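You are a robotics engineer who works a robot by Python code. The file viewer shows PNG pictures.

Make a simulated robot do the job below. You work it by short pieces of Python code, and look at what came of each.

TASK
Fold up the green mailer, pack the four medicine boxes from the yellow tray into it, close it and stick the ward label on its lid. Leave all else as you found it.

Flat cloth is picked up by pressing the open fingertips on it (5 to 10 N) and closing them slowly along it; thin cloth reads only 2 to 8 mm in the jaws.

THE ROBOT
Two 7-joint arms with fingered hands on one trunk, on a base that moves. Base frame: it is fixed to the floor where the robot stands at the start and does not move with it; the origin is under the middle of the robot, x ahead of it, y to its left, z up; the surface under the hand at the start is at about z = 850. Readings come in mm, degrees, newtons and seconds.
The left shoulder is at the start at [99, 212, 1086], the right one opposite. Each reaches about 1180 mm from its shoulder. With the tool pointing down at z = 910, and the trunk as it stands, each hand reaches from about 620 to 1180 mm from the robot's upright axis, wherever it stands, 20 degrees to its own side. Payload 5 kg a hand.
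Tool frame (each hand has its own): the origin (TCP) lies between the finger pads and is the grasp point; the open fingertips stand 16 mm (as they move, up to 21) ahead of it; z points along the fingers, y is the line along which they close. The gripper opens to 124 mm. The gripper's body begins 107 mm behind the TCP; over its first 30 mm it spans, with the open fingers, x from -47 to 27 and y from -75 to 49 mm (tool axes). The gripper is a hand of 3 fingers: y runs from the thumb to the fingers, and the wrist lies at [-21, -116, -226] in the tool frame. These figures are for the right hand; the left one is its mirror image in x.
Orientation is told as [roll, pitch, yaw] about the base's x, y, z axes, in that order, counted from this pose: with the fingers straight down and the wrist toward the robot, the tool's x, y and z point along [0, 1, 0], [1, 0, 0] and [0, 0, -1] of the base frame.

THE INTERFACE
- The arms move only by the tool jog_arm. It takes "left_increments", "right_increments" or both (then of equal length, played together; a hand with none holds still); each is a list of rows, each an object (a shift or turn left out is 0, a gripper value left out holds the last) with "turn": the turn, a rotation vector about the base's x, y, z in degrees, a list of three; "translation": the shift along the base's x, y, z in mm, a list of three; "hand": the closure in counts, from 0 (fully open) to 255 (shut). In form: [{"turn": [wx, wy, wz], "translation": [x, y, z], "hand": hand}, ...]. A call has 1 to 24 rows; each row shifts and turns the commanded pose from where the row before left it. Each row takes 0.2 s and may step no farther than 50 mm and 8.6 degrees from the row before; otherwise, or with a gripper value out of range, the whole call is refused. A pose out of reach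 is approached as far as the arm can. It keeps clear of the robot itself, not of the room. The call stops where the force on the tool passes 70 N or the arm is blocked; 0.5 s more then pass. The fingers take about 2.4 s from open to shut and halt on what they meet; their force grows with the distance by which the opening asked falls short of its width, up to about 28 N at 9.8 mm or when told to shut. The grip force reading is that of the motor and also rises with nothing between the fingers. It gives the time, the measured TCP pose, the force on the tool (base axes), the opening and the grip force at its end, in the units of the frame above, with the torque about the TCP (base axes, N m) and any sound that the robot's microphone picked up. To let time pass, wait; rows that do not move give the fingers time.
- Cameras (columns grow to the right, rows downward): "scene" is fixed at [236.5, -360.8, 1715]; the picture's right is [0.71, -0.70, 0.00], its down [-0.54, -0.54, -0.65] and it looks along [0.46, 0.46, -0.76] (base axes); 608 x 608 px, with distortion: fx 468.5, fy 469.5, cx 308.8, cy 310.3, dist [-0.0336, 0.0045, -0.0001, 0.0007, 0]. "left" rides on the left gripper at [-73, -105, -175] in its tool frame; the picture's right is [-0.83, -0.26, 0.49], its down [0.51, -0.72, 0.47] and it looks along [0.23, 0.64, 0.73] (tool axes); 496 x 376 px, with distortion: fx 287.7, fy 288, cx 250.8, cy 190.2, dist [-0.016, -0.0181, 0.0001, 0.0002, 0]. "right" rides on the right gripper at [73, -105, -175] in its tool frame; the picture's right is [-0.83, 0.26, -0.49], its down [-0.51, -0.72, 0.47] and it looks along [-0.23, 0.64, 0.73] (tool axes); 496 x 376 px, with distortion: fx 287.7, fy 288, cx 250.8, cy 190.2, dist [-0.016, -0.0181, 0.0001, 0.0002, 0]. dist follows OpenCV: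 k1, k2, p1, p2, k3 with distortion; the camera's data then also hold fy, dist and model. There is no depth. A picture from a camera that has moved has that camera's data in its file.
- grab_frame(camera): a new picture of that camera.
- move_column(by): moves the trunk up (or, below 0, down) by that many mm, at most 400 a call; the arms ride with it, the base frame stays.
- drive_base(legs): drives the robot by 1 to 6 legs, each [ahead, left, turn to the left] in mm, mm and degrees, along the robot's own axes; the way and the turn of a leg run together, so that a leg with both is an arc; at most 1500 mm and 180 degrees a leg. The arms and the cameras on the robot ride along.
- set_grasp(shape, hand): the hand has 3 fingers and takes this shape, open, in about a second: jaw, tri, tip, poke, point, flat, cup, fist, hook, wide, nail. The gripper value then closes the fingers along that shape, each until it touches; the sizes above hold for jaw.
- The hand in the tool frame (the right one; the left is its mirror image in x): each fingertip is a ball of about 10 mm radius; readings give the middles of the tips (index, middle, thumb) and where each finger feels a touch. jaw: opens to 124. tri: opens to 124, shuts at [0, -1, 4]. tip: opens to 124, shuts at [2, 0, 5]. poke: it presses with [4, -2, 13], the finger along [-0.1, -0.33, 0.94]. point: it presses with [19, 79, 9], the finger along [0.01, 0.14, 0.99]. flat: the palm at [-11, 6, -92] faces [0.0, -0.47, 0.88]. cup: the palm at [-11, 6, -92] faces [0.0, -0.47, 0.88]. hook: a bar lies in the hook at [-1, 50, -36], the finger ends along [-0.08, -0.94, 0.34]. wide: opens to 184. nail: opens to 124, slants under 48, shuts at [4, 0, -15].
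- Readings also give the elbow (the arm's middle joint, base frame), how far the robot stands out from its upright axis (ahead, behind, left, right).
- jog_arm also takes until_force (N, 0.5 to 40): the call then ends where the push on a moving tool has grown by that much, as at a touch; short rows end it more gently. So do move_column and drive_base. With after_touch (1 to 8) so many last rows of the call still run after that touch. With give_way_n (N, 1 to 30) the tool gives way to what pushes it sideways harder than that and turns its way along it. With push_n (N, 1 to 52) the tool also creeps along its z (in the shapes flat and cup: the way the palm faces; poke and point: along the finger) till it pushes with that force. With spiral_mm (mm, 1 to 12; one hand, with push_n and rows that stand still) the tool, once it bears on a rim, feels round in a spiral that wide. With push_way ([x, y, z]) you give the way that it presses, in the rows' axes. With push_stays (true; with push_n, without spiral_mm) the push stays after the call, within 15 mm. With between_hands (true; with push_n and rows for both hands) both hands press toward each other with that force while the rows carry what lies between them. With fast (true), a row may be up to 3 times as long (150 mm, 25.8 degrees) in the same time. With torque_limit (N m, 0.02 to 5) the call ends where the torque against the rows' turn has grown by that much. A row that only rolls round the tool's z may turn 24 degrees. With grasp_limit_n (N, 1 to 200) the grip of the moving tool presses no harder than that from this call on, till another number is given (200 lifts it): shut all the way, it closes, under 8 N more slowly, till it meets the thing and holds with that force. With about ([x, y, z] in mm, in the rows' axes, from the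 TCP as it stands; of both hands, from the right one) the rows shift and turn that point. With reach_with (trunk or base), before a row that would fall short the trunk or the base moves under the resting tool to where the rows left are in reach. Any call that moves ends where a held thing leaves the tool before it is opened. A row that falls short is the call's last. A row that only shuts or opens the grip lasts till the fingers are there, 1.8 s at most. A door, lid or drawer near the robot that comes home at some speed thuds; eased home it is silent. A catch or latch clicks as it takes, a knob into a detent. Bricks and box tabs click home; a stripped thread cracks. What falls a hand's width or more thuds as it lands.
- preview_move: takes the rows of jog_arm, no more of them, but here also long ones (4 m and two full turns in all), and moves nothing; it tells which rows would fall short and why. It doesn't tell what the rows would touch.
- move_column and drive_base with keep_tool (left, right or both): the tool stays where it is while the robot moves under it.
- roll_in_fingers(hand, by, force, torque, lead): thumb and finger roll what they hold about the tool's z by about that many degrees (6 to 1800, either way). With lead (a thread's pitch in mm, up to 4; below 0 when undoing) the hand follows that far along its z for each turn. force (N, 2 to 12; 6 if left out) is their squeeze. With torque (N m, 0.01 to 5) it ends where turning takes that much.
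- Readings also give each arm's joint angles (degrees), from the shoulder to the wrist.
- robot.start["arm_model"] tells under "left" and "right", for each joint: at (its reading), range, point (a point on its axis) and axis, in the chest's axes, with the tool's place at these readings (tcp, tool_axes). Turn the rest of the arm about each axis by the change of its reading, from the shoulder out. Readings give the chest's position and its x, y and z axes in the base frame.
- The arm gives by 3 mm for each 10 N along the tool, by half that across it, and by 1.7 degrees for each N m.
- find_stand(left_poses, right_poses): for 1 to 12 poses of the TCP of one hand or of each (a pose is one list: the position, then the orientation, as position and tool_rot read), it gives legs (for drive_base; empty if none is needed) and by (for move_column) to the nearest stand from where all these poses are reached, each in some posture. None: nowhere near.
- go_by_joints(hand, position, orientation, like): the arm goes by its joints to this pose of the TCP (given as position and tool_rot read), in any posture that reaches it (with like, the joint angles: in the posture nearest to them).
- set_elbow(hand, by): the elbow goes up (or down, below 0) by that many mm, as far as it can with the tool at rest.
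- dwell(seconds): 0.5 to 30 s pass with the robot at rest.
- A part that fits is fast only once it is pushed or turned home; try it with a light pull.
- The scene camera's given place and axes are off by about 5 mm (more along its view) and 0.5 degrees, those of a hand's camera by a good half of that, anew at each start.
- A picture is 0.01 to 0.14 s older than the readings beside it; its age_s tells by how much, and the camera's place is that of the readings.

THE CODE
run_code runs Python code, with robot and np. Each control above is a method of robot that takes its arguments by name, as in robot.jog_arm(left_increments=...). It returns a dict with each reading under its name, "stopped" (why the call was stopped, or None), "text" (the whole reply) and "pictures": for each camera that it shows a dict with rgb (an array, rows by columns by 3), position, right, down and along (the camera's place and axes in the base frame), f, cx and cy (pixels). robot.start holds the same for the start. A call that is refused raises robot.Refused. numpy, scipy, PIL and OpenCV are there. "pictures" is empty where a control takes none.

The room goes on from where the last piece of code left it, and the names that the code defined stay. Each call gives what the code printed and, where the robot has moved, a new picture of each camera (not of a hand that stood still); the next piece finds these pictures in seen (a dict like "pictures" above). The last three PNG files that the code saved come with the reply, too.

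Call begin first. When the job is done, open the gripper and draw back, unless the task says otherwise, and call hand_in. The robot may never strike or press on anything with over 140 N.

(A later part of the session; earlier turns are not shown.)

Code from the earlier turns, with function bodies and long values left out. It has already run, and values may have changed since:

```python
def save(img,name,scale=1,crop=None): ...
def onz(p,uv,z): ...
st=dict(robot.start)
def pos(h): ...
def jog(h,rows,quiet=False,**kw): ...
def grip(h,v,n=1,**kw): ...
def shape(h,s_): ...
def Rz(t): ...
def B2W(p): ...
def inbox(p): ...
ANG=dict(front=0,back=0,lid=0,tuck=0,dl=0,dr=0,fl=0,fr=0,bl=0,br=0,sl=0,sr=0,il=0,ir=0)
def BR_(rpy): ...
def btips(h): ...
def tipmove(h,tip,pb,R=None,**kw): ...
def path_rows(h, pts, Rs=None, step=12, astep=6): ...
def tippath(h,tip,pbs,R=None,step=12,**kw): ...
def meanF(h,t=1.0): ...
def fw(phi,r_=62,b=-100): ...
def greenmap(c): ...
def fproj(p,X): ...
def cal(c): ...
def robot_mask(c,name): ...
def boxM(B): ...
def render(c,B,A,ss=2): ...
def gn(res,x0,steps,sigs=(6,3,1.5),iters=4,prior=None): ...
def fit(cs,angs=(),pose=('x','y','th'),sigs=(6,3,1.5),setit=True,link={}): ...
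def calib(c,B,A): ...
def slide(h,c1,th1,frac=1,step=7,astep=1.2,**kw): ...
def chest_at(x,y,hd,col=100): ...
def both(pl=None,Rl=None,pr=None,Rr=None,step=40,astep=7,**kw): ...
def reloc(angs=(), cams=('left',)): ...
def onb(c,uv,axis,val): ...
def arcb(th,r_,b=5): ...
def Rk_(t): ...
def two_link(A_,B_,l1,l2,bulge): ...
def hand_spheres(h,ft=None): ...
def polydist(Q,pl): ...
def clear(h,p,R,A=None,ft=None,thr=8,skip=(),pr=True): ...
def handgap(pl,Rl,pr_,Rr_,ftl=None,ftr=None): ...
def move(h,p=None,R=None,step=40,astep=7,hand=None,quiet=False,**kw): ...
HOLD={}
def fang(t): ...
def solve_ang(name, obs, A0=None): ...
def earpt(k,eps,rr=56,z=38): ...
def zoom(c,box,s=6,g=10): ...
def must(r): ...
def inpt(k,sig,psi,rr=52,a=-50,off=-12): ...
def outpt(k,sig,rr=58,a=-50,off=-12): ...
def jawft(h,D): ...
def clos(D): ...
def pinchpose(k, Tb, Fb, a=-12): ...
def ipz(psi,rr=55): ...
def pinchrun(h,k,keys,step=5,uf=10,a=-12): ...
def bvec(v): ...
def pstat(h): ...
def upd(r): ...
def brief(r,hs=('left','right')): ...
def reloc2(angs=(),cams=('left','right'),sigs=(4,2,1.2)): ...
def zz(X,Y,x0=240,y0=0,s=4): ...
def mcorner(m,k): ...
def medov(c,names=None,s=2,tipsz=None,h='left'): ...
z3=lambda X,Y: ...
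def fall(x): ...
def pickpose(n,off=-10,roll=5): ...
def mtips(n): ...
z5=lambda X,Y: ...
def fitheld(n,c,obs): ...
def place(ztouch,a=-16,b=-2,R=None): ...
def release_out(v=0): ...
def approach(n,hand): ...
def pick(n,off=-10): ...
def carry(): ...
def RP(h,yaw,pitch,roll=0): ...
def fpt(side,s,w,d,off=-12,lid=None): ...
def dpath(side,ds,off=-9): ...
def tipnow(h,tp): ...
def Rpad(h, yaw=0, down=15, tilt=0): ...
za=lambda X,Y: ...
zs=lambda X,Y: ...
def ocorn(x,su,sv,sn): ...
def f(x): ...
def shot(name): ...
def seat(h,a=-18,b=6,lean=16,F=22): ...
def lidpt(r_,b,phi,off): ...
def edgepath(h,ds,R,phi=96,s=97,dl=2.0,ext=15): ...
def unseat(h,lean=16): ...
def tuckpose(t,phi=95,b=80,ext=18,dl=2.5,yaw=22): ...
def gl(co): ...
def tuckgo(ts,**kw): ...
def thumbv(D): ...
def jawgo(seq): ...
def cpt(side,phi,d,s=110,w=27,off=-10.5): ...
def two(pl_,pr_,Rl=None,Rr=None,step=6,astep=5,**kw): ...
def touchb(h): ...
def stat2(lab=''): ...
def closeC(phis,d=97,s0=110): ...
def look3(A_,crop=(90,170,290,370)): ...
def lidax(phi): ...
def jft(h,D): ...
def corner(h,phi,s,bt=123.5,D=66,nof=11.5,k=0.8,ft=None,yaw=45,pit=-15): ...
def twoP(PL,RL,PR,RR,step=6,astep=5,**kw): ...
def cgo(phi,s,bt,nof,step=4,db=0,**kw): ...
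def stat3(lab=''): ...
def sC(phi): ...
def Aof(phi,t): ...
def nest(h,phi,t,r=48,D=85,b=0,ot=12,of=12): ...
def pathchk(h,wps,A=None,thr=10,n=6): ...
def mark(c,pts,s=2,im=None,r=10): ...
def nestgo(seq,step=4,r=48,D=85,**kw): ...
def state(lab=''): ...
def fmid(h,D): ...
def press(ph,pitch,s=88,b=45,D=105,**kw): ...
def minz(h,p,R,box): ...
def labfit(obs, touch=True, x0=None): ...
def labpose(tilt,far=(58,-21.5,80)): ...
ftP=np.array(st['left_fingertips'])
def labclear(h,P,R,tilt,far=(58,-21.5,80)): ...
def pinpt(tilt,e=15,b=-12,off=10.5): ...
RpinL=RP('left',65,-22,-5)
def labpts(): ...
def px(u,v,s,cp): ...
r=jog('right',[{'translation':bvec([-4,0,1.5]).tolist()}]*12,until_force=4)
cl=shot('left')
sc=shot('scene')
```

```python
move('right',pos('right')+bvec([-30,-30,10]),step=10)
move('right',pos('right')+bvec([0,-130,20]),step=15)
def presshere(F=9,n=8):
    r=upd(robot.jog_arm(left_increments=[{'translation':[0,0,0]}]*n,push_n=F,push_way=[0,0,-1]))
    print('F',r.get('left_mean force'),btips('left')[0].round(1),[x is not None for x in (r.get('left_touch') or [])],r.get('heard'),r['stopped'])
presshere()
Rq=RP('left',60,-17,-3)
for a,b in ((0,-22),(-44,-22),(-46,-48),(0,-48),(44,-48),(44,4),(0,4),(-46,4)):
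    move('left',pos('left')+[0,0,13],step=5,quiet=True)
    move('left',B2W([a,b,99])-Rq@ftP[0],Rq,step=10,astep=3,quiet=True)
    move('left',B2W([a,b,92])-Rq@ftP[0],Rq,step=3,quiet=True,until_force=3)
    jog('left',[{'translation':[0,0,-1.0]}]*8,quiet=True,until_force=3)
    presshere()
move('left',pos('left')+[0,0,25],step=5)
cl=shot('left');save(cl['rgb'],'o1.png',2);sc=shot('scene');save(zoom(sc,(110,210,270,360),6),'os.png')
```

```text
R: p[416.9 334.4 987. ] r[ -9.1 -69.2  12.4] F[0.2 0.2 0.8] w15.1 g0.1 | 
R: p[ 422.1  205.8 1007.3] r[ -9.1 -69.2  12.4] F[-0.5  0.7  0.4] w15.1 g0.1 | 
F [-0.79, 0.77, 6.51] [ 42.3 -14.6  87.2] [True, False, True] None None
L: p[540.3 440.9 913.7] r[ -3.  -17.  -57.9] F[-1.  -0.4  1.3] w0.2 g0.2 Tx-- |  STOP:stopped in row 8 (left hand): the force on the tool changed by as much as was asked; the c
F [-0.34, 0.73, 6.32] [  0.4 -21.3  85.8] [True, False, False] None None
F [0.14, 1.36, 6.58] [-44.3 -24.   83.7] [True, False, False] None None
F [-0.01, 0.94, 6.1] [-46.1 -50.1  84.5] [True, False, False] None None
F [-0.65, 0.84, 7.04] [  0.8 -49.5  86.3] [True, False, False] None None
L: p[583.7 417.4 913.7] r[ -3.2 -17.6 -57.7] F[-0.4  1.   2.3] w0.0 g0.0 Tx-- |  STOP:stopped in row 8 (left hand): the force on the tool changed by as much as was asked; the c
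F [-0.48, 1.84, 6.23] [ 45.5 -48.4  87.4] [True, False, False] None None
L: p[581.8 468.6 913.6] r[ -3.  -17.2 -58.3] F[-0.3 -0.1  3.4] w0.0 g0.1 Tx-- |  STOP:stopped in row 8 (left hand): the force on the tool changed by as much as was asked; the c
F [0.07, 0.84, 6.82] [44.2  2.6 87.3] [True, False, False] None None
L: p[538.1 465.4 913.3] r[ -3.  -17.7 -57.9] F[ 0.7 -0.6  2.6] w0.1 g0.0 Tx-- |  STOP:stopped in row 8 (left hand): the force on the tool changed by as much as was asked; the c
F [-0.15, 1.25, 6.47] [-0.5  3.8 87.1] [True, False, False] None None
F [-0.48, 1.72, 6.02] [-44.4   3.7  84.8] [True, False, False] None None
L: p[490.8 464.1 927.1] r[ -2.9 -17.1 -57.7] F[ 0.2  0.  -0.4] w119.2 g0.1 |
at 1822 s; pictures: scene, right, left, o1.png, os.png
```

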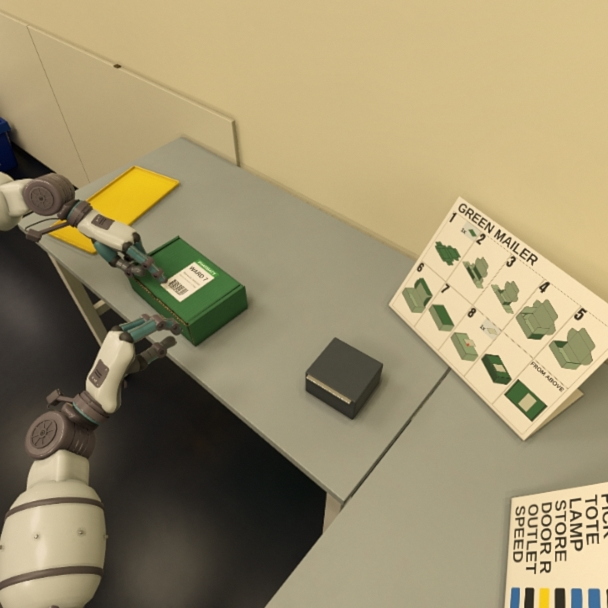

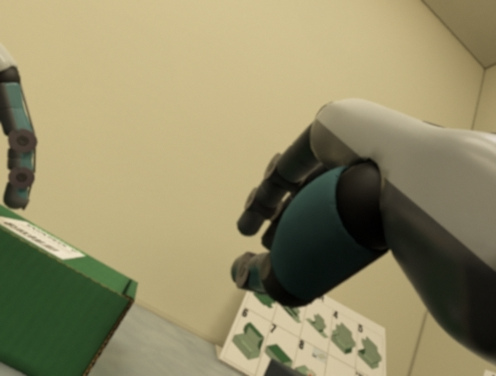

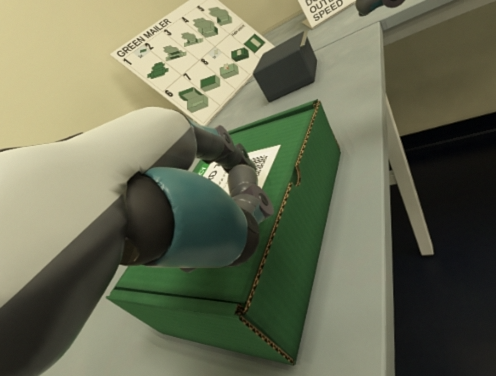

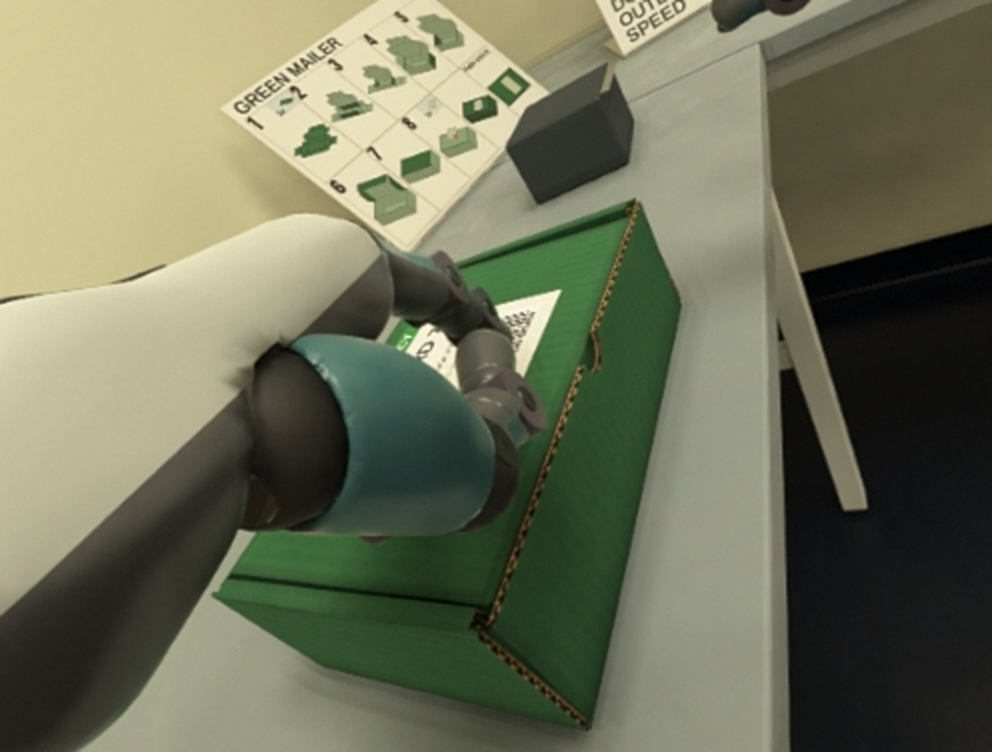

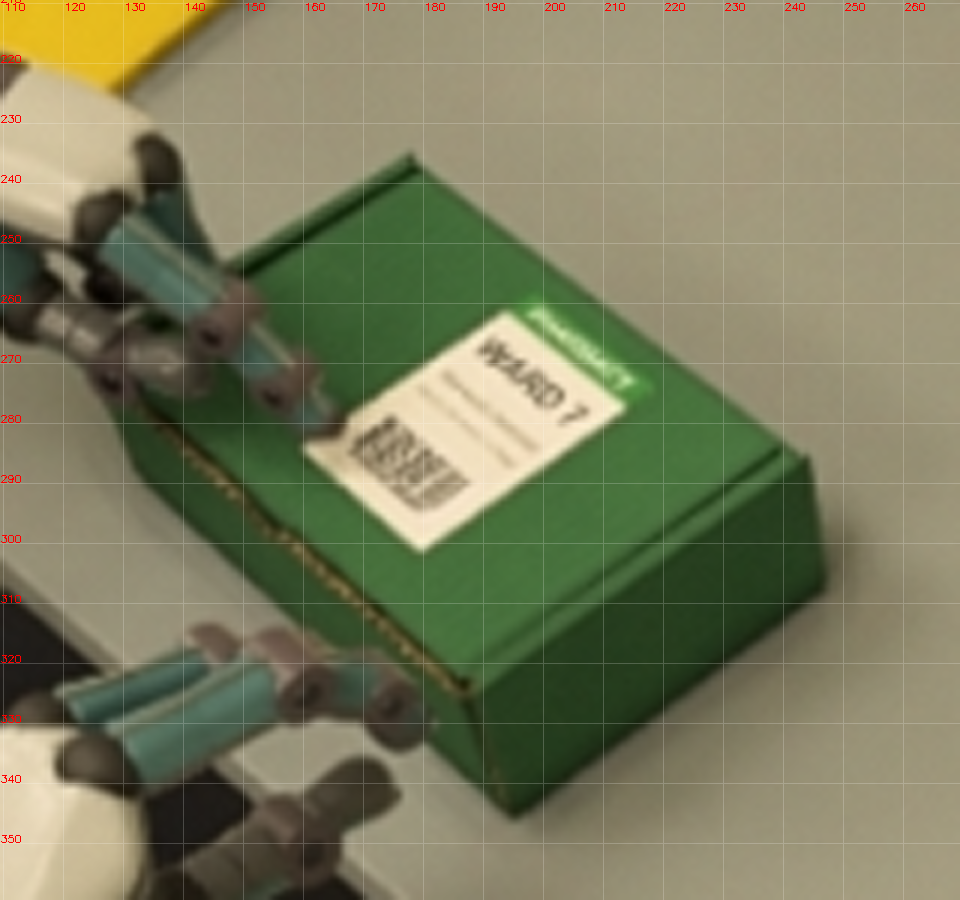

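```python
move('left',B2W([36,-22,112])-Rq@ftP[0],Rq,step=10,quiet=True)
Rs_=BR_([0,-66,0]);grip('right',255,2,grasp_limit_n=5);ftr=np.array(st['right_fingertips']);print(ftr)
fm=ftr[:2].mean(0)
wr=[(B2W([-135,-22,110])-Rs_@fm,Rs_),(B2W([-120,-22,55])-Rs_@fm,Rs_),(B2W([-101,-22,55])-Rs_@fm,Rs_)]
o=pathchk('right',wr,ANG,thr=15);print([handgap(B2W([a,-22,87])-Rq@ftP[0],Rq,*wr[-1]) for a in (36,-40)])
if min(list(o.values())+[99])>2:
    for p,R in wr: move('right',p,R,step=8,astep=3,until_force=5)
    move('left',B2W([36,-22,91])-Rq@ftP[0],Rq,step=4,quiet=True,until_force=3)
    jog('left',[{'translation':[0,0,-1.0]}]*8,quiet=True,until_force=3)
    presshere(12,16);state('press')
    scA=shot('scene');clA=shot('left')
    r=upd(robot.jog_arm(left_increments=[{'translation':bvec([-1.5,0,0]).tolist()}]*10+[{'translation':[0,0,0]}]*2,push_n=5,push_way=[0,0,-1]));state('rub')
    sc=shot('scene');cl=shot('left')
    save(np.hstack([zoom(scA,(110,220,260,350),4),zoom(sc,(110,220,260,350),4)]),'os.png');save(np.hstack([zoom(clA,(200,50,450,350),2),zoom(cl,(200,50,450,350),2)]),'o1.png')
```

```text
[[  8.3   8.3   5.1]
 [-15.5   4.9   4. ]
 [ -0.4  -6.5   2.6]]
right path {'front:indexT': 5, 'front:middleT': 8, 'front:thumbT': 14, 'tuck:middleT': 14, 'tuck:indexT': 12}
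[(99, 'thumbT', 'indexT'), (45, 'thumbT', 'indexT')]
R: p[421.5 366.7 955.8] r[ -0.5 -66.1   2.8] F[-0.1 -0.2 -0.5] w0.1 g5.2 | 
R: p[435.4 367.2 901.4] r[  0.1 -65.8   2.1] F[ 0.   0.9 -0.3] w0.1 g5.0 | 
R: p[454.5 366.7 900.1] r[  0.4 -65.8   1.9] F[-0.6  0.9 -0.7] w0.1 g4.8 | 
L: p[575.  440.2 913.4] r[ -3.  -17.3 -57.8] F[0.2 0.  1.7] w0.1 g0.1 Tx-- |  STOP:stopped in row 7 (left hand): the force on the tool changed by as much as was asked; the c
F [-0.52, 0.65, 9.95] [ 36.4 -23.4  86.9] [True, False, False] None None
press l F [-0.1 -0.3 11.7] tips [[37.1, -24.8, 85.2], [17.4, 82.9, 120.5], [10.7, 17.3, 103.5]] touch [[37.0, -25.0, 80.0], None, None]
press r F [-0.2  0.5 -0.2] tips [[-102.2, -11.1, 55.1], [-104.1, -35.1, 52.7], [-110.1, -20.0, 42.9]] touch [None, None, None]
rub l F [1.4 1.5 4.7] tips [[20.6, -23.4, 87.7], [1.3, 83.1, 125.4], [-5.5, 17.8, 107.2]] touch [[21.0, -23.0, 80.0], None, None]
rub r F [0.2 0.2 0.3] tips [[-100.5, -8.8, 55.5], [-102.4, -32.8, 53.1], [-108.4, -17.7, 43.3]] touch [None, None, None]
at 1848 s; pictures: scene, right, left, os.png, o1.png
```

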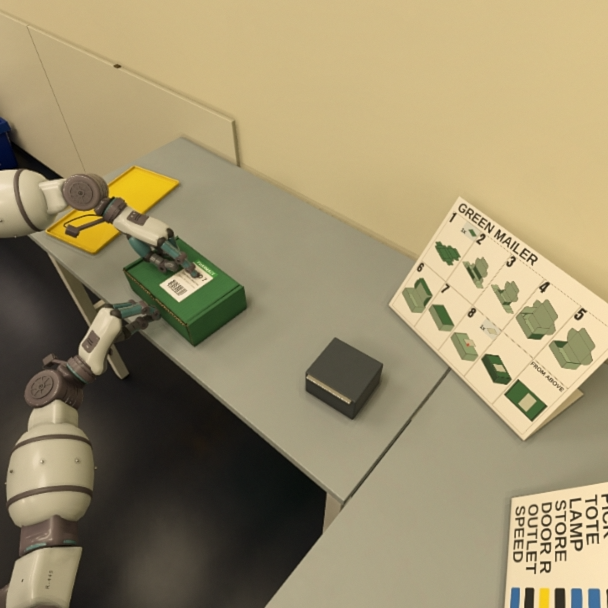

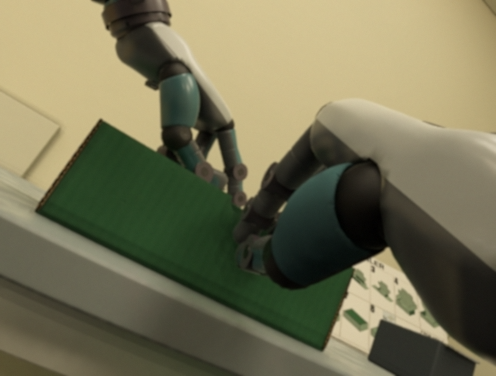

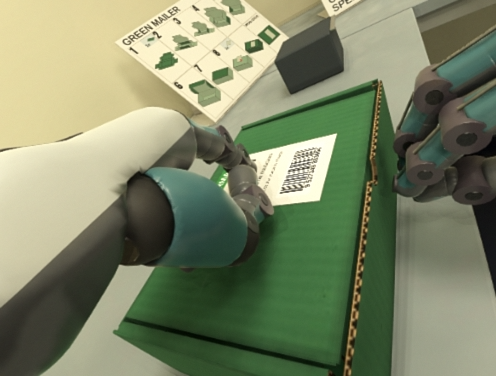

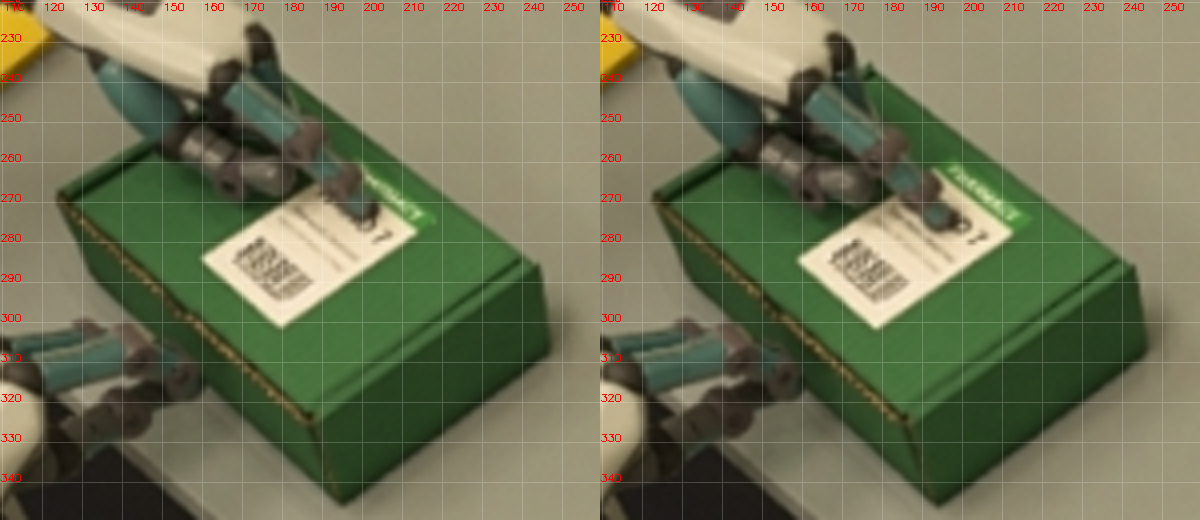

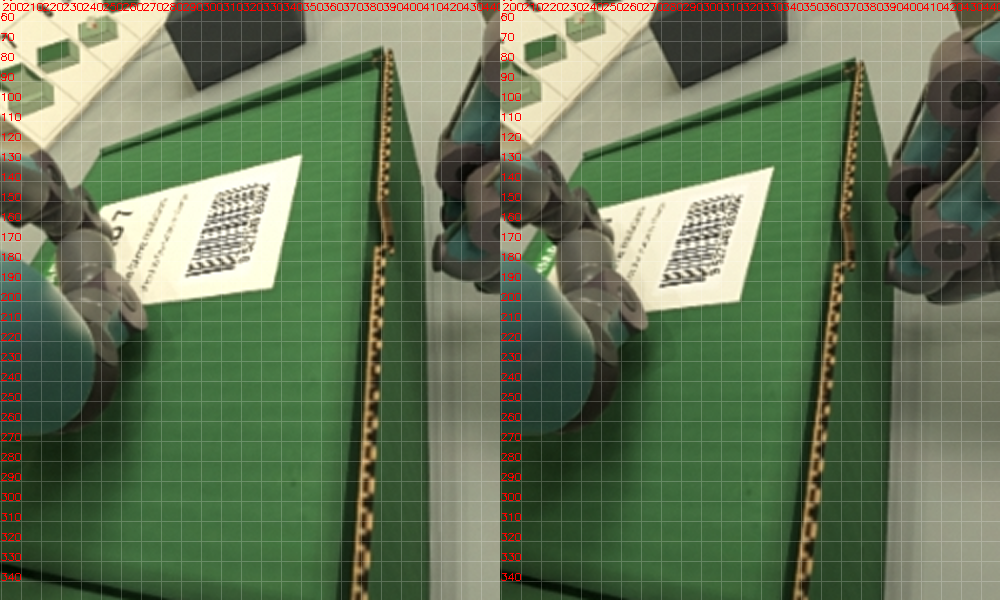

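```python
def stroke(a1,F=8):
    d=a1-btips('left')[0][0];n=int(min(21,np.ceil(abs(d)/3.5)))
    r=upd(robot.jog_arm(left_increments=[{'translation':[0,0,0]}]*3+[{'translation':bvec([d/n,0,0]).tolist()}]*n,push_n=F,push_way=[0,0,-1]));state('stroke')
stroke(-52)
for b in (-44,0):
    move('left',pos('left')+[0,0,15],step=5,quiet=True)
    move('left',B2W([42,b,100])-Rq@ftP[0],Rq,step=10,astep=3,quiet=True)
    move('left',B2W([42,b,91])-Rq@ftP[0],Rq,step=3,quiet=True,until_force=3)
    jog('left',[{'translation':[0,0,-1.0]}]*8,quiet=True,until_force=3)
    stroke(-52)
move('left',pos('left')+[0,0,30],step=6)
move('right',pos('right')+bvec([-30,0,0]),step=5)
move('right',pos('right')+bvec([-20,0,100]),step=15)
sc=shot('scene');save(zoom(sc,(110,210,270,360),6),'os.png')
```

```text
stroke l F [2.5 0.9 7.8] tips [[-52.6, -22.8, 85.7], [-72.6, 83.9, 122.3], [-79.0, 18.4, 104.6]] touch [[-52.0, -22.0, 79.0], None, None]
stroke r F [-1.4 -0.1 -0.2] tips [[-101.4, -9.5, 55.1], [-103.2, -33.5, 52.7], [-109.2, -18.4, 42.9]] touch [None, None, None]
L: p[582.7 419.9 914.8] r[ -3.1 -17.1 -57.7] F[-0.1 -0.8  2.5] w0.1 g0.0 Tx-- |  STOP:stopped in row 6 (left hand): the force on the tool changed by as much as was asked; the c
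stroke l F [2.7 0.6 7.3] tips [[-50.0, -44.1, 85.2], [-70.6, 62.6, 122.5], [-76.8, -2.7, 104.4]] touch [[-50.0, -44.0, 78.0], None, None]
stroke r F [-0.6  0.2  0. ] tips [[-100.4, -9.0, 54.3], [-102.3, -33.0, 51.9], [-108.3, -17.9, 42.1]] touch [None, None, None]
L: p[580.1 464.  914.6] r[ -2.9 -17.6 -57.8] F[ 0.2 -0.5  2. ] w118.8 g0.1 Tx-- |  STOP:stopped in row 8 (left hand): the force on the tool changed by as much as was asked; the c
stroke l F [3.2 0.  7.6] tips [[-50.3, 0.6, 84.3], [-70.9, 105.8, 121.4], [-77.4, 40.4, 103.4]] touch [[-50.0, -1.0, 78.0], None, None]
stroke r F [-1.   0.2 -0.1] tips [[-100.5, -9.2, 54.3], [-102.4, -33.2, 51.9], [-108.4, -18.1, 42.1]] touch [None, None, None]
L: p[487.4 458.8 935.2] r[ -2.7 -17.1 -58. ] F[0.5 0.2 0.1] w0.0 g0.1 | 
R: p[424.2 365.5 898. ] r[  0.3 -65.8   2. ] F[ 0.5 -0.8 -0.5] w0.1 g4.8 | 
R: p[404.8 365.  999.3] r[  0.3 -65.8   2. ] F[0.3 0.3 0.1] w0.1 g4.8 |
at 1884 s; pictures: scene, right, left, os.png
```

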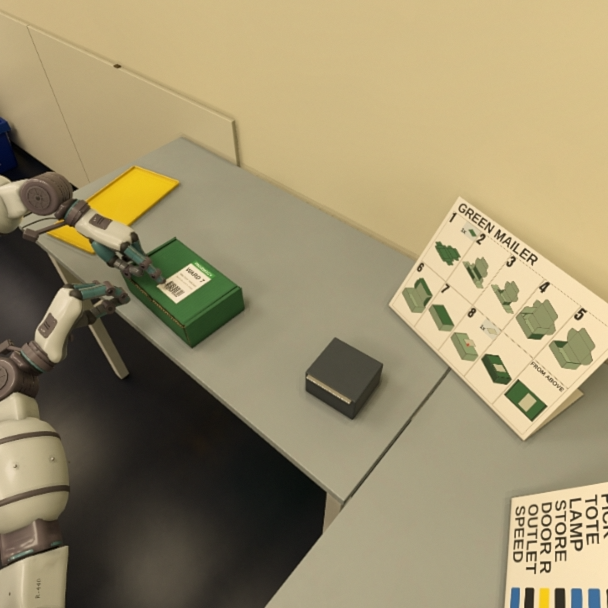

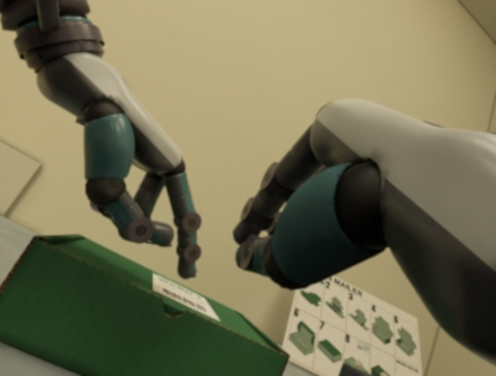

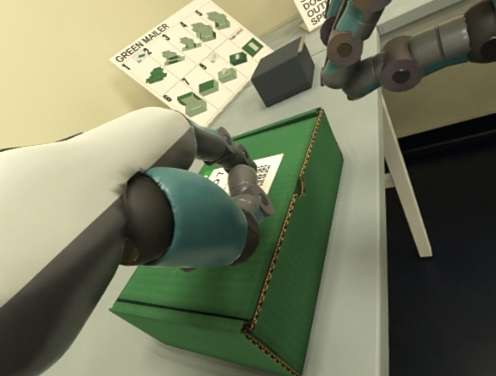

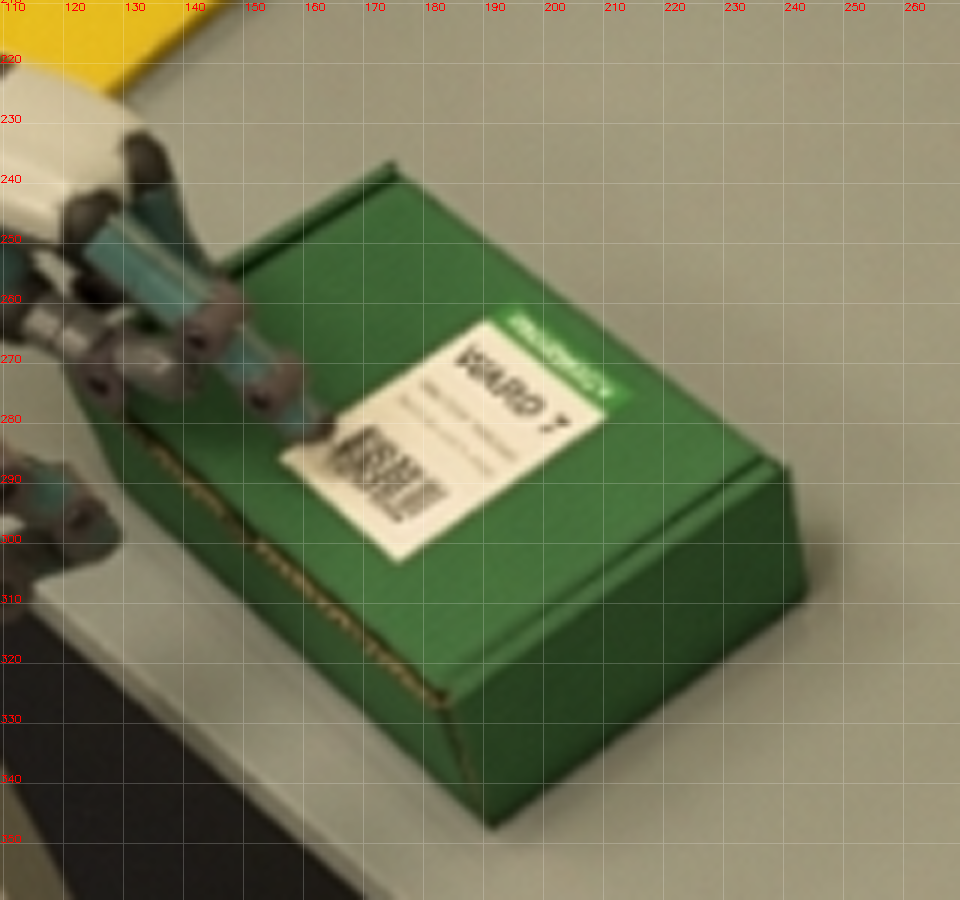

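```python
move('left',pos('left')+[0,40,60],step=15)
move('left',[520,560,1080],RP('left',50,-15,10),step=20,astep=4)
move('right',[380,200,1040],step=20)
shape('left','jaw');upd(robot.jog_arm(left_increments=[{'hand':0}]*2,right_increments=[{'hand':0}]*2))
cl0=shot('left')
upd(robot.dwell(seconds=30))
cl=shot('left');sc=shot('scene')
save(np.hstack([zoom(cl0,(270,20,496,290),3),zoom(cl,(270,20,496,290),3)]),'ol.png')
s0=robot.start['pictures']['scene']['rgb']
save(np.hstack([s0,sc['rgb']]),'cmp.png',1.5)
save(zoom(sc,(110,210,270,360),6),'os.png')
print(np.abs(cl0['rgb'].astype(int)-cl['rgb'].astype(int)).mean())
```

```text
L: p[485.9 498.3 994.2] r[ -2.8 -17.  -58. ] F[-0.2 -0.1  0.1] w0.0 g0.0 | 
L: p[ 520.8  561.3 1080.4] r[  9.8 -15.4 -48. ] F[ 0.1  0.3 -0.2] w0.0 g0.1 | 
R: p[ 381.   200.9 1039.7] r[  0.4 -65.8   2.1] F[-0.1 -0.4 -0.4] w0.1 g5.0 | 
4.685987903225806
at 1922 s; pictures: scene, right, left, ol.png, cmp.png, os.png
```

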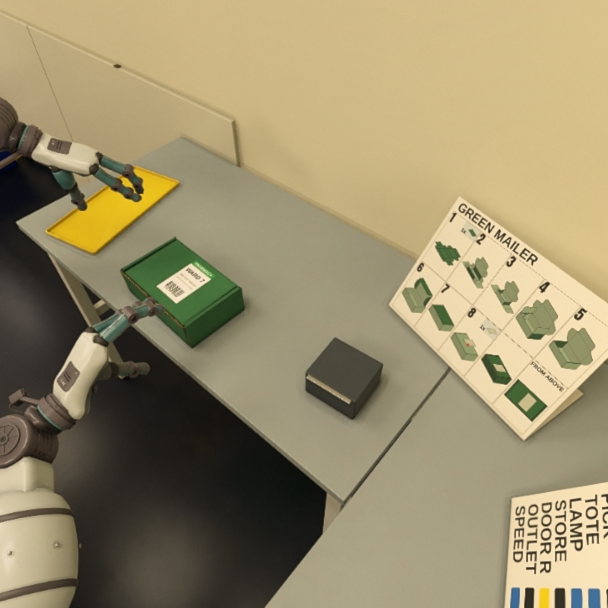

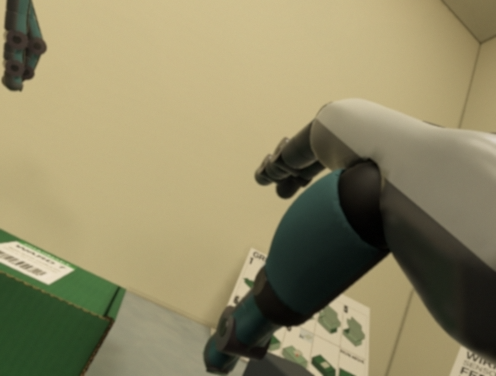

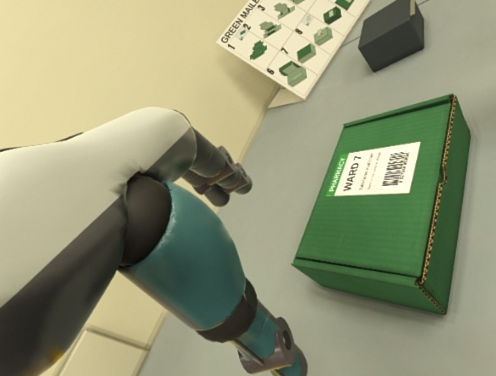

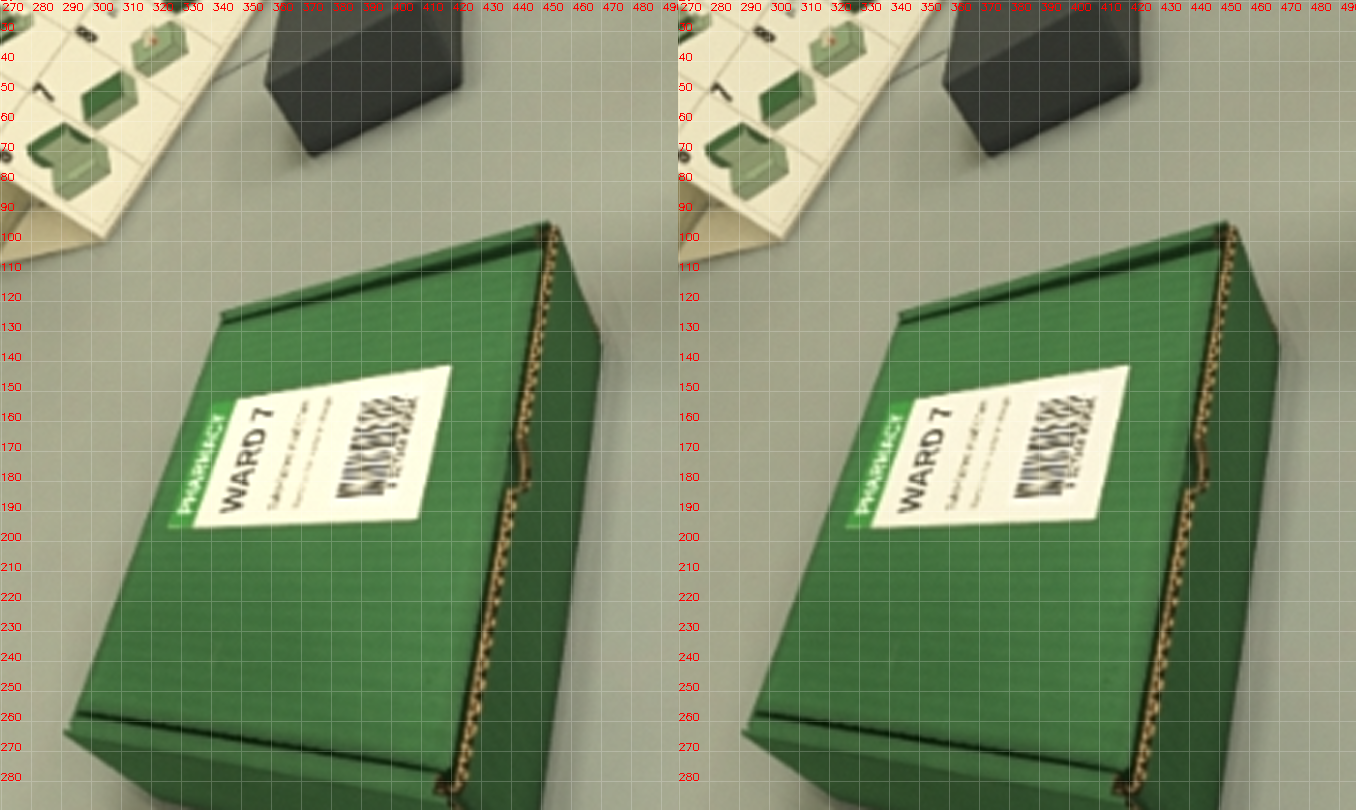

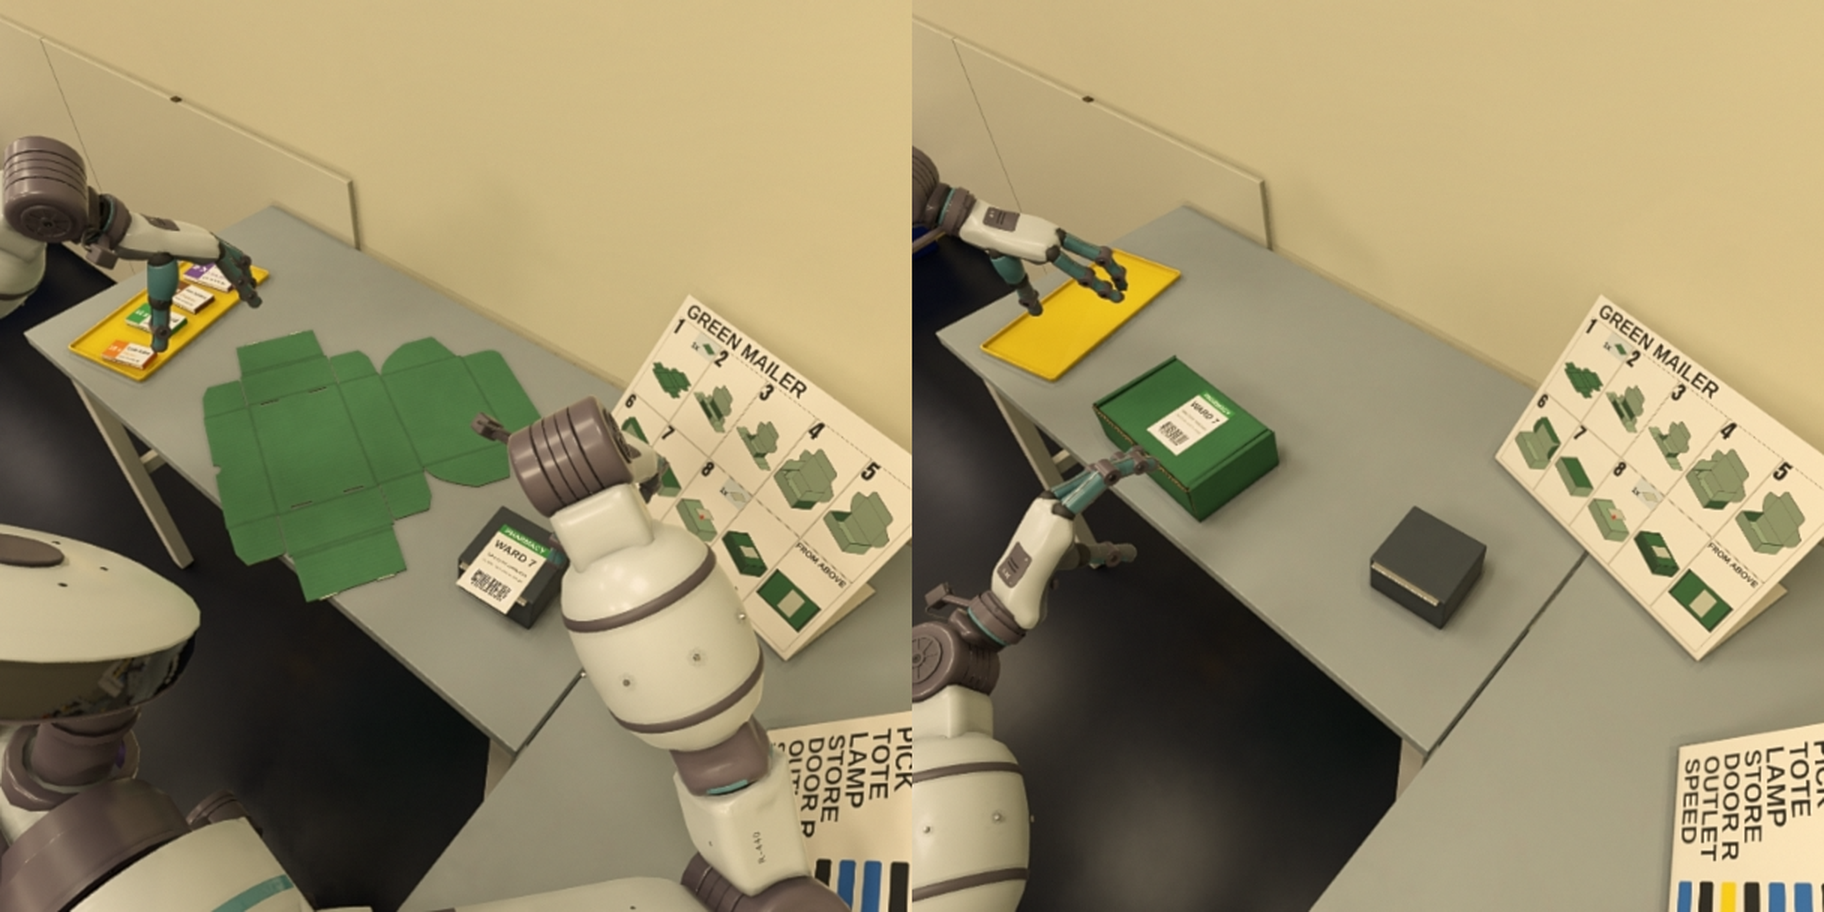

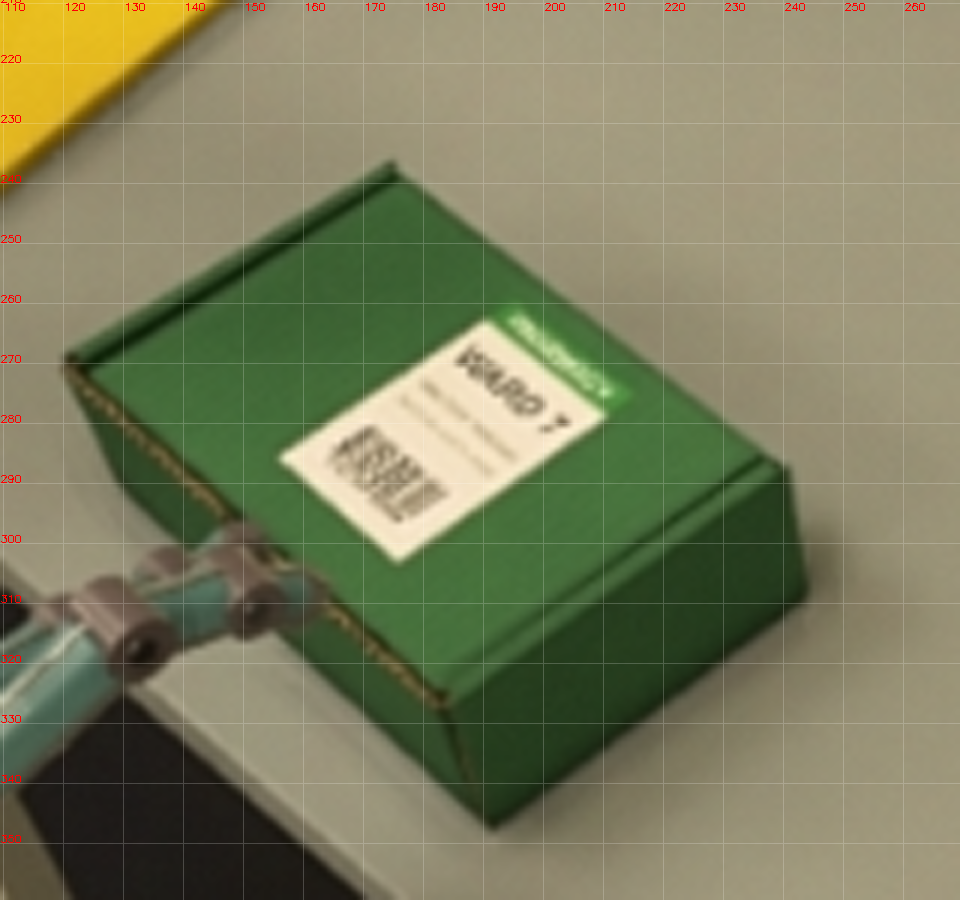

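```python
cp=(270,20)
def q_(u,v,z): return onz(cl,px(u-678,v,3,cp),850+z)
sw=np.array([q_(742,733,81),q_(1112,792,81),q_(1228,222,81),q_(900,313,81)])
lab=np.array([q_(845,528,79),q_(1096,519,77),q_(1130,366,77),q_(894,403,79)])
c0=sw.mean(0);ax=(sw[0]+sw[3]-sw[1]-sw[2]);th=np.degrees(np.arctan2(ax[1],ax[0]))
print('box',c0.round(1),round(th,1));L=(lab-c0)@Rz(th);print(L.round(1),L.mean(0).round(1))
move('left',[420,640,1120],step=20)
brief(upd(robot.dwell(seconds=1)))
```

```text
box [548.2 393.5 931. ] 2.7
[[ 64.4  16.7  -2. ]
 [-50.1  19.3  -4. ]
 [-51.1 -56.1  -4. ]
 [ 61.  -59.2  -2. ]] [  6.1 -19.9  -3. ]
L: p[ 421.5  639.4 1119.9] r[ 10.  -14.9 -48. ] F[ 0.5 -0.3 -0.5] w122.2 g0.1 | 
L: p[ 421.4  639.4 1119.9] r[ 10.  -14.9 -48. ] F[-0.2 -0.2 -0.1] w122.2 g0.1 | R: p[ 381.3  201.  1040.1] r[  0.3 -65.7   2. ] F[ 0.2 -0.4 -0.4] w123.7 g0.0 |
at 1925 s; pictures: scene, left
```

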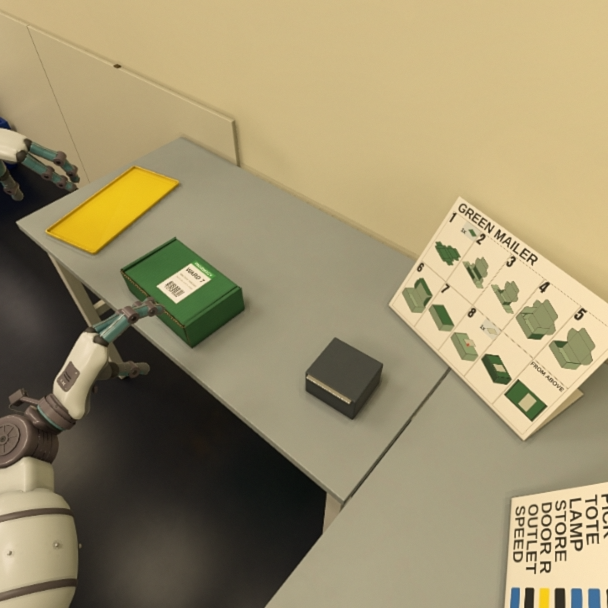

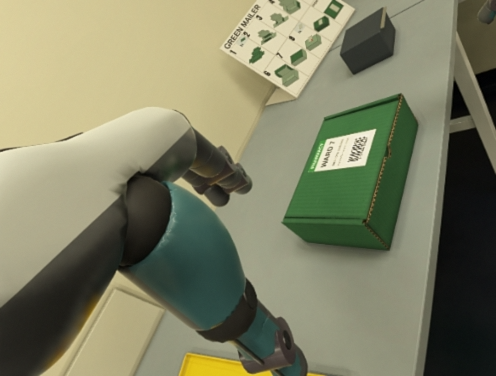

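Request:
hand_in()

```text
Handed in.
```

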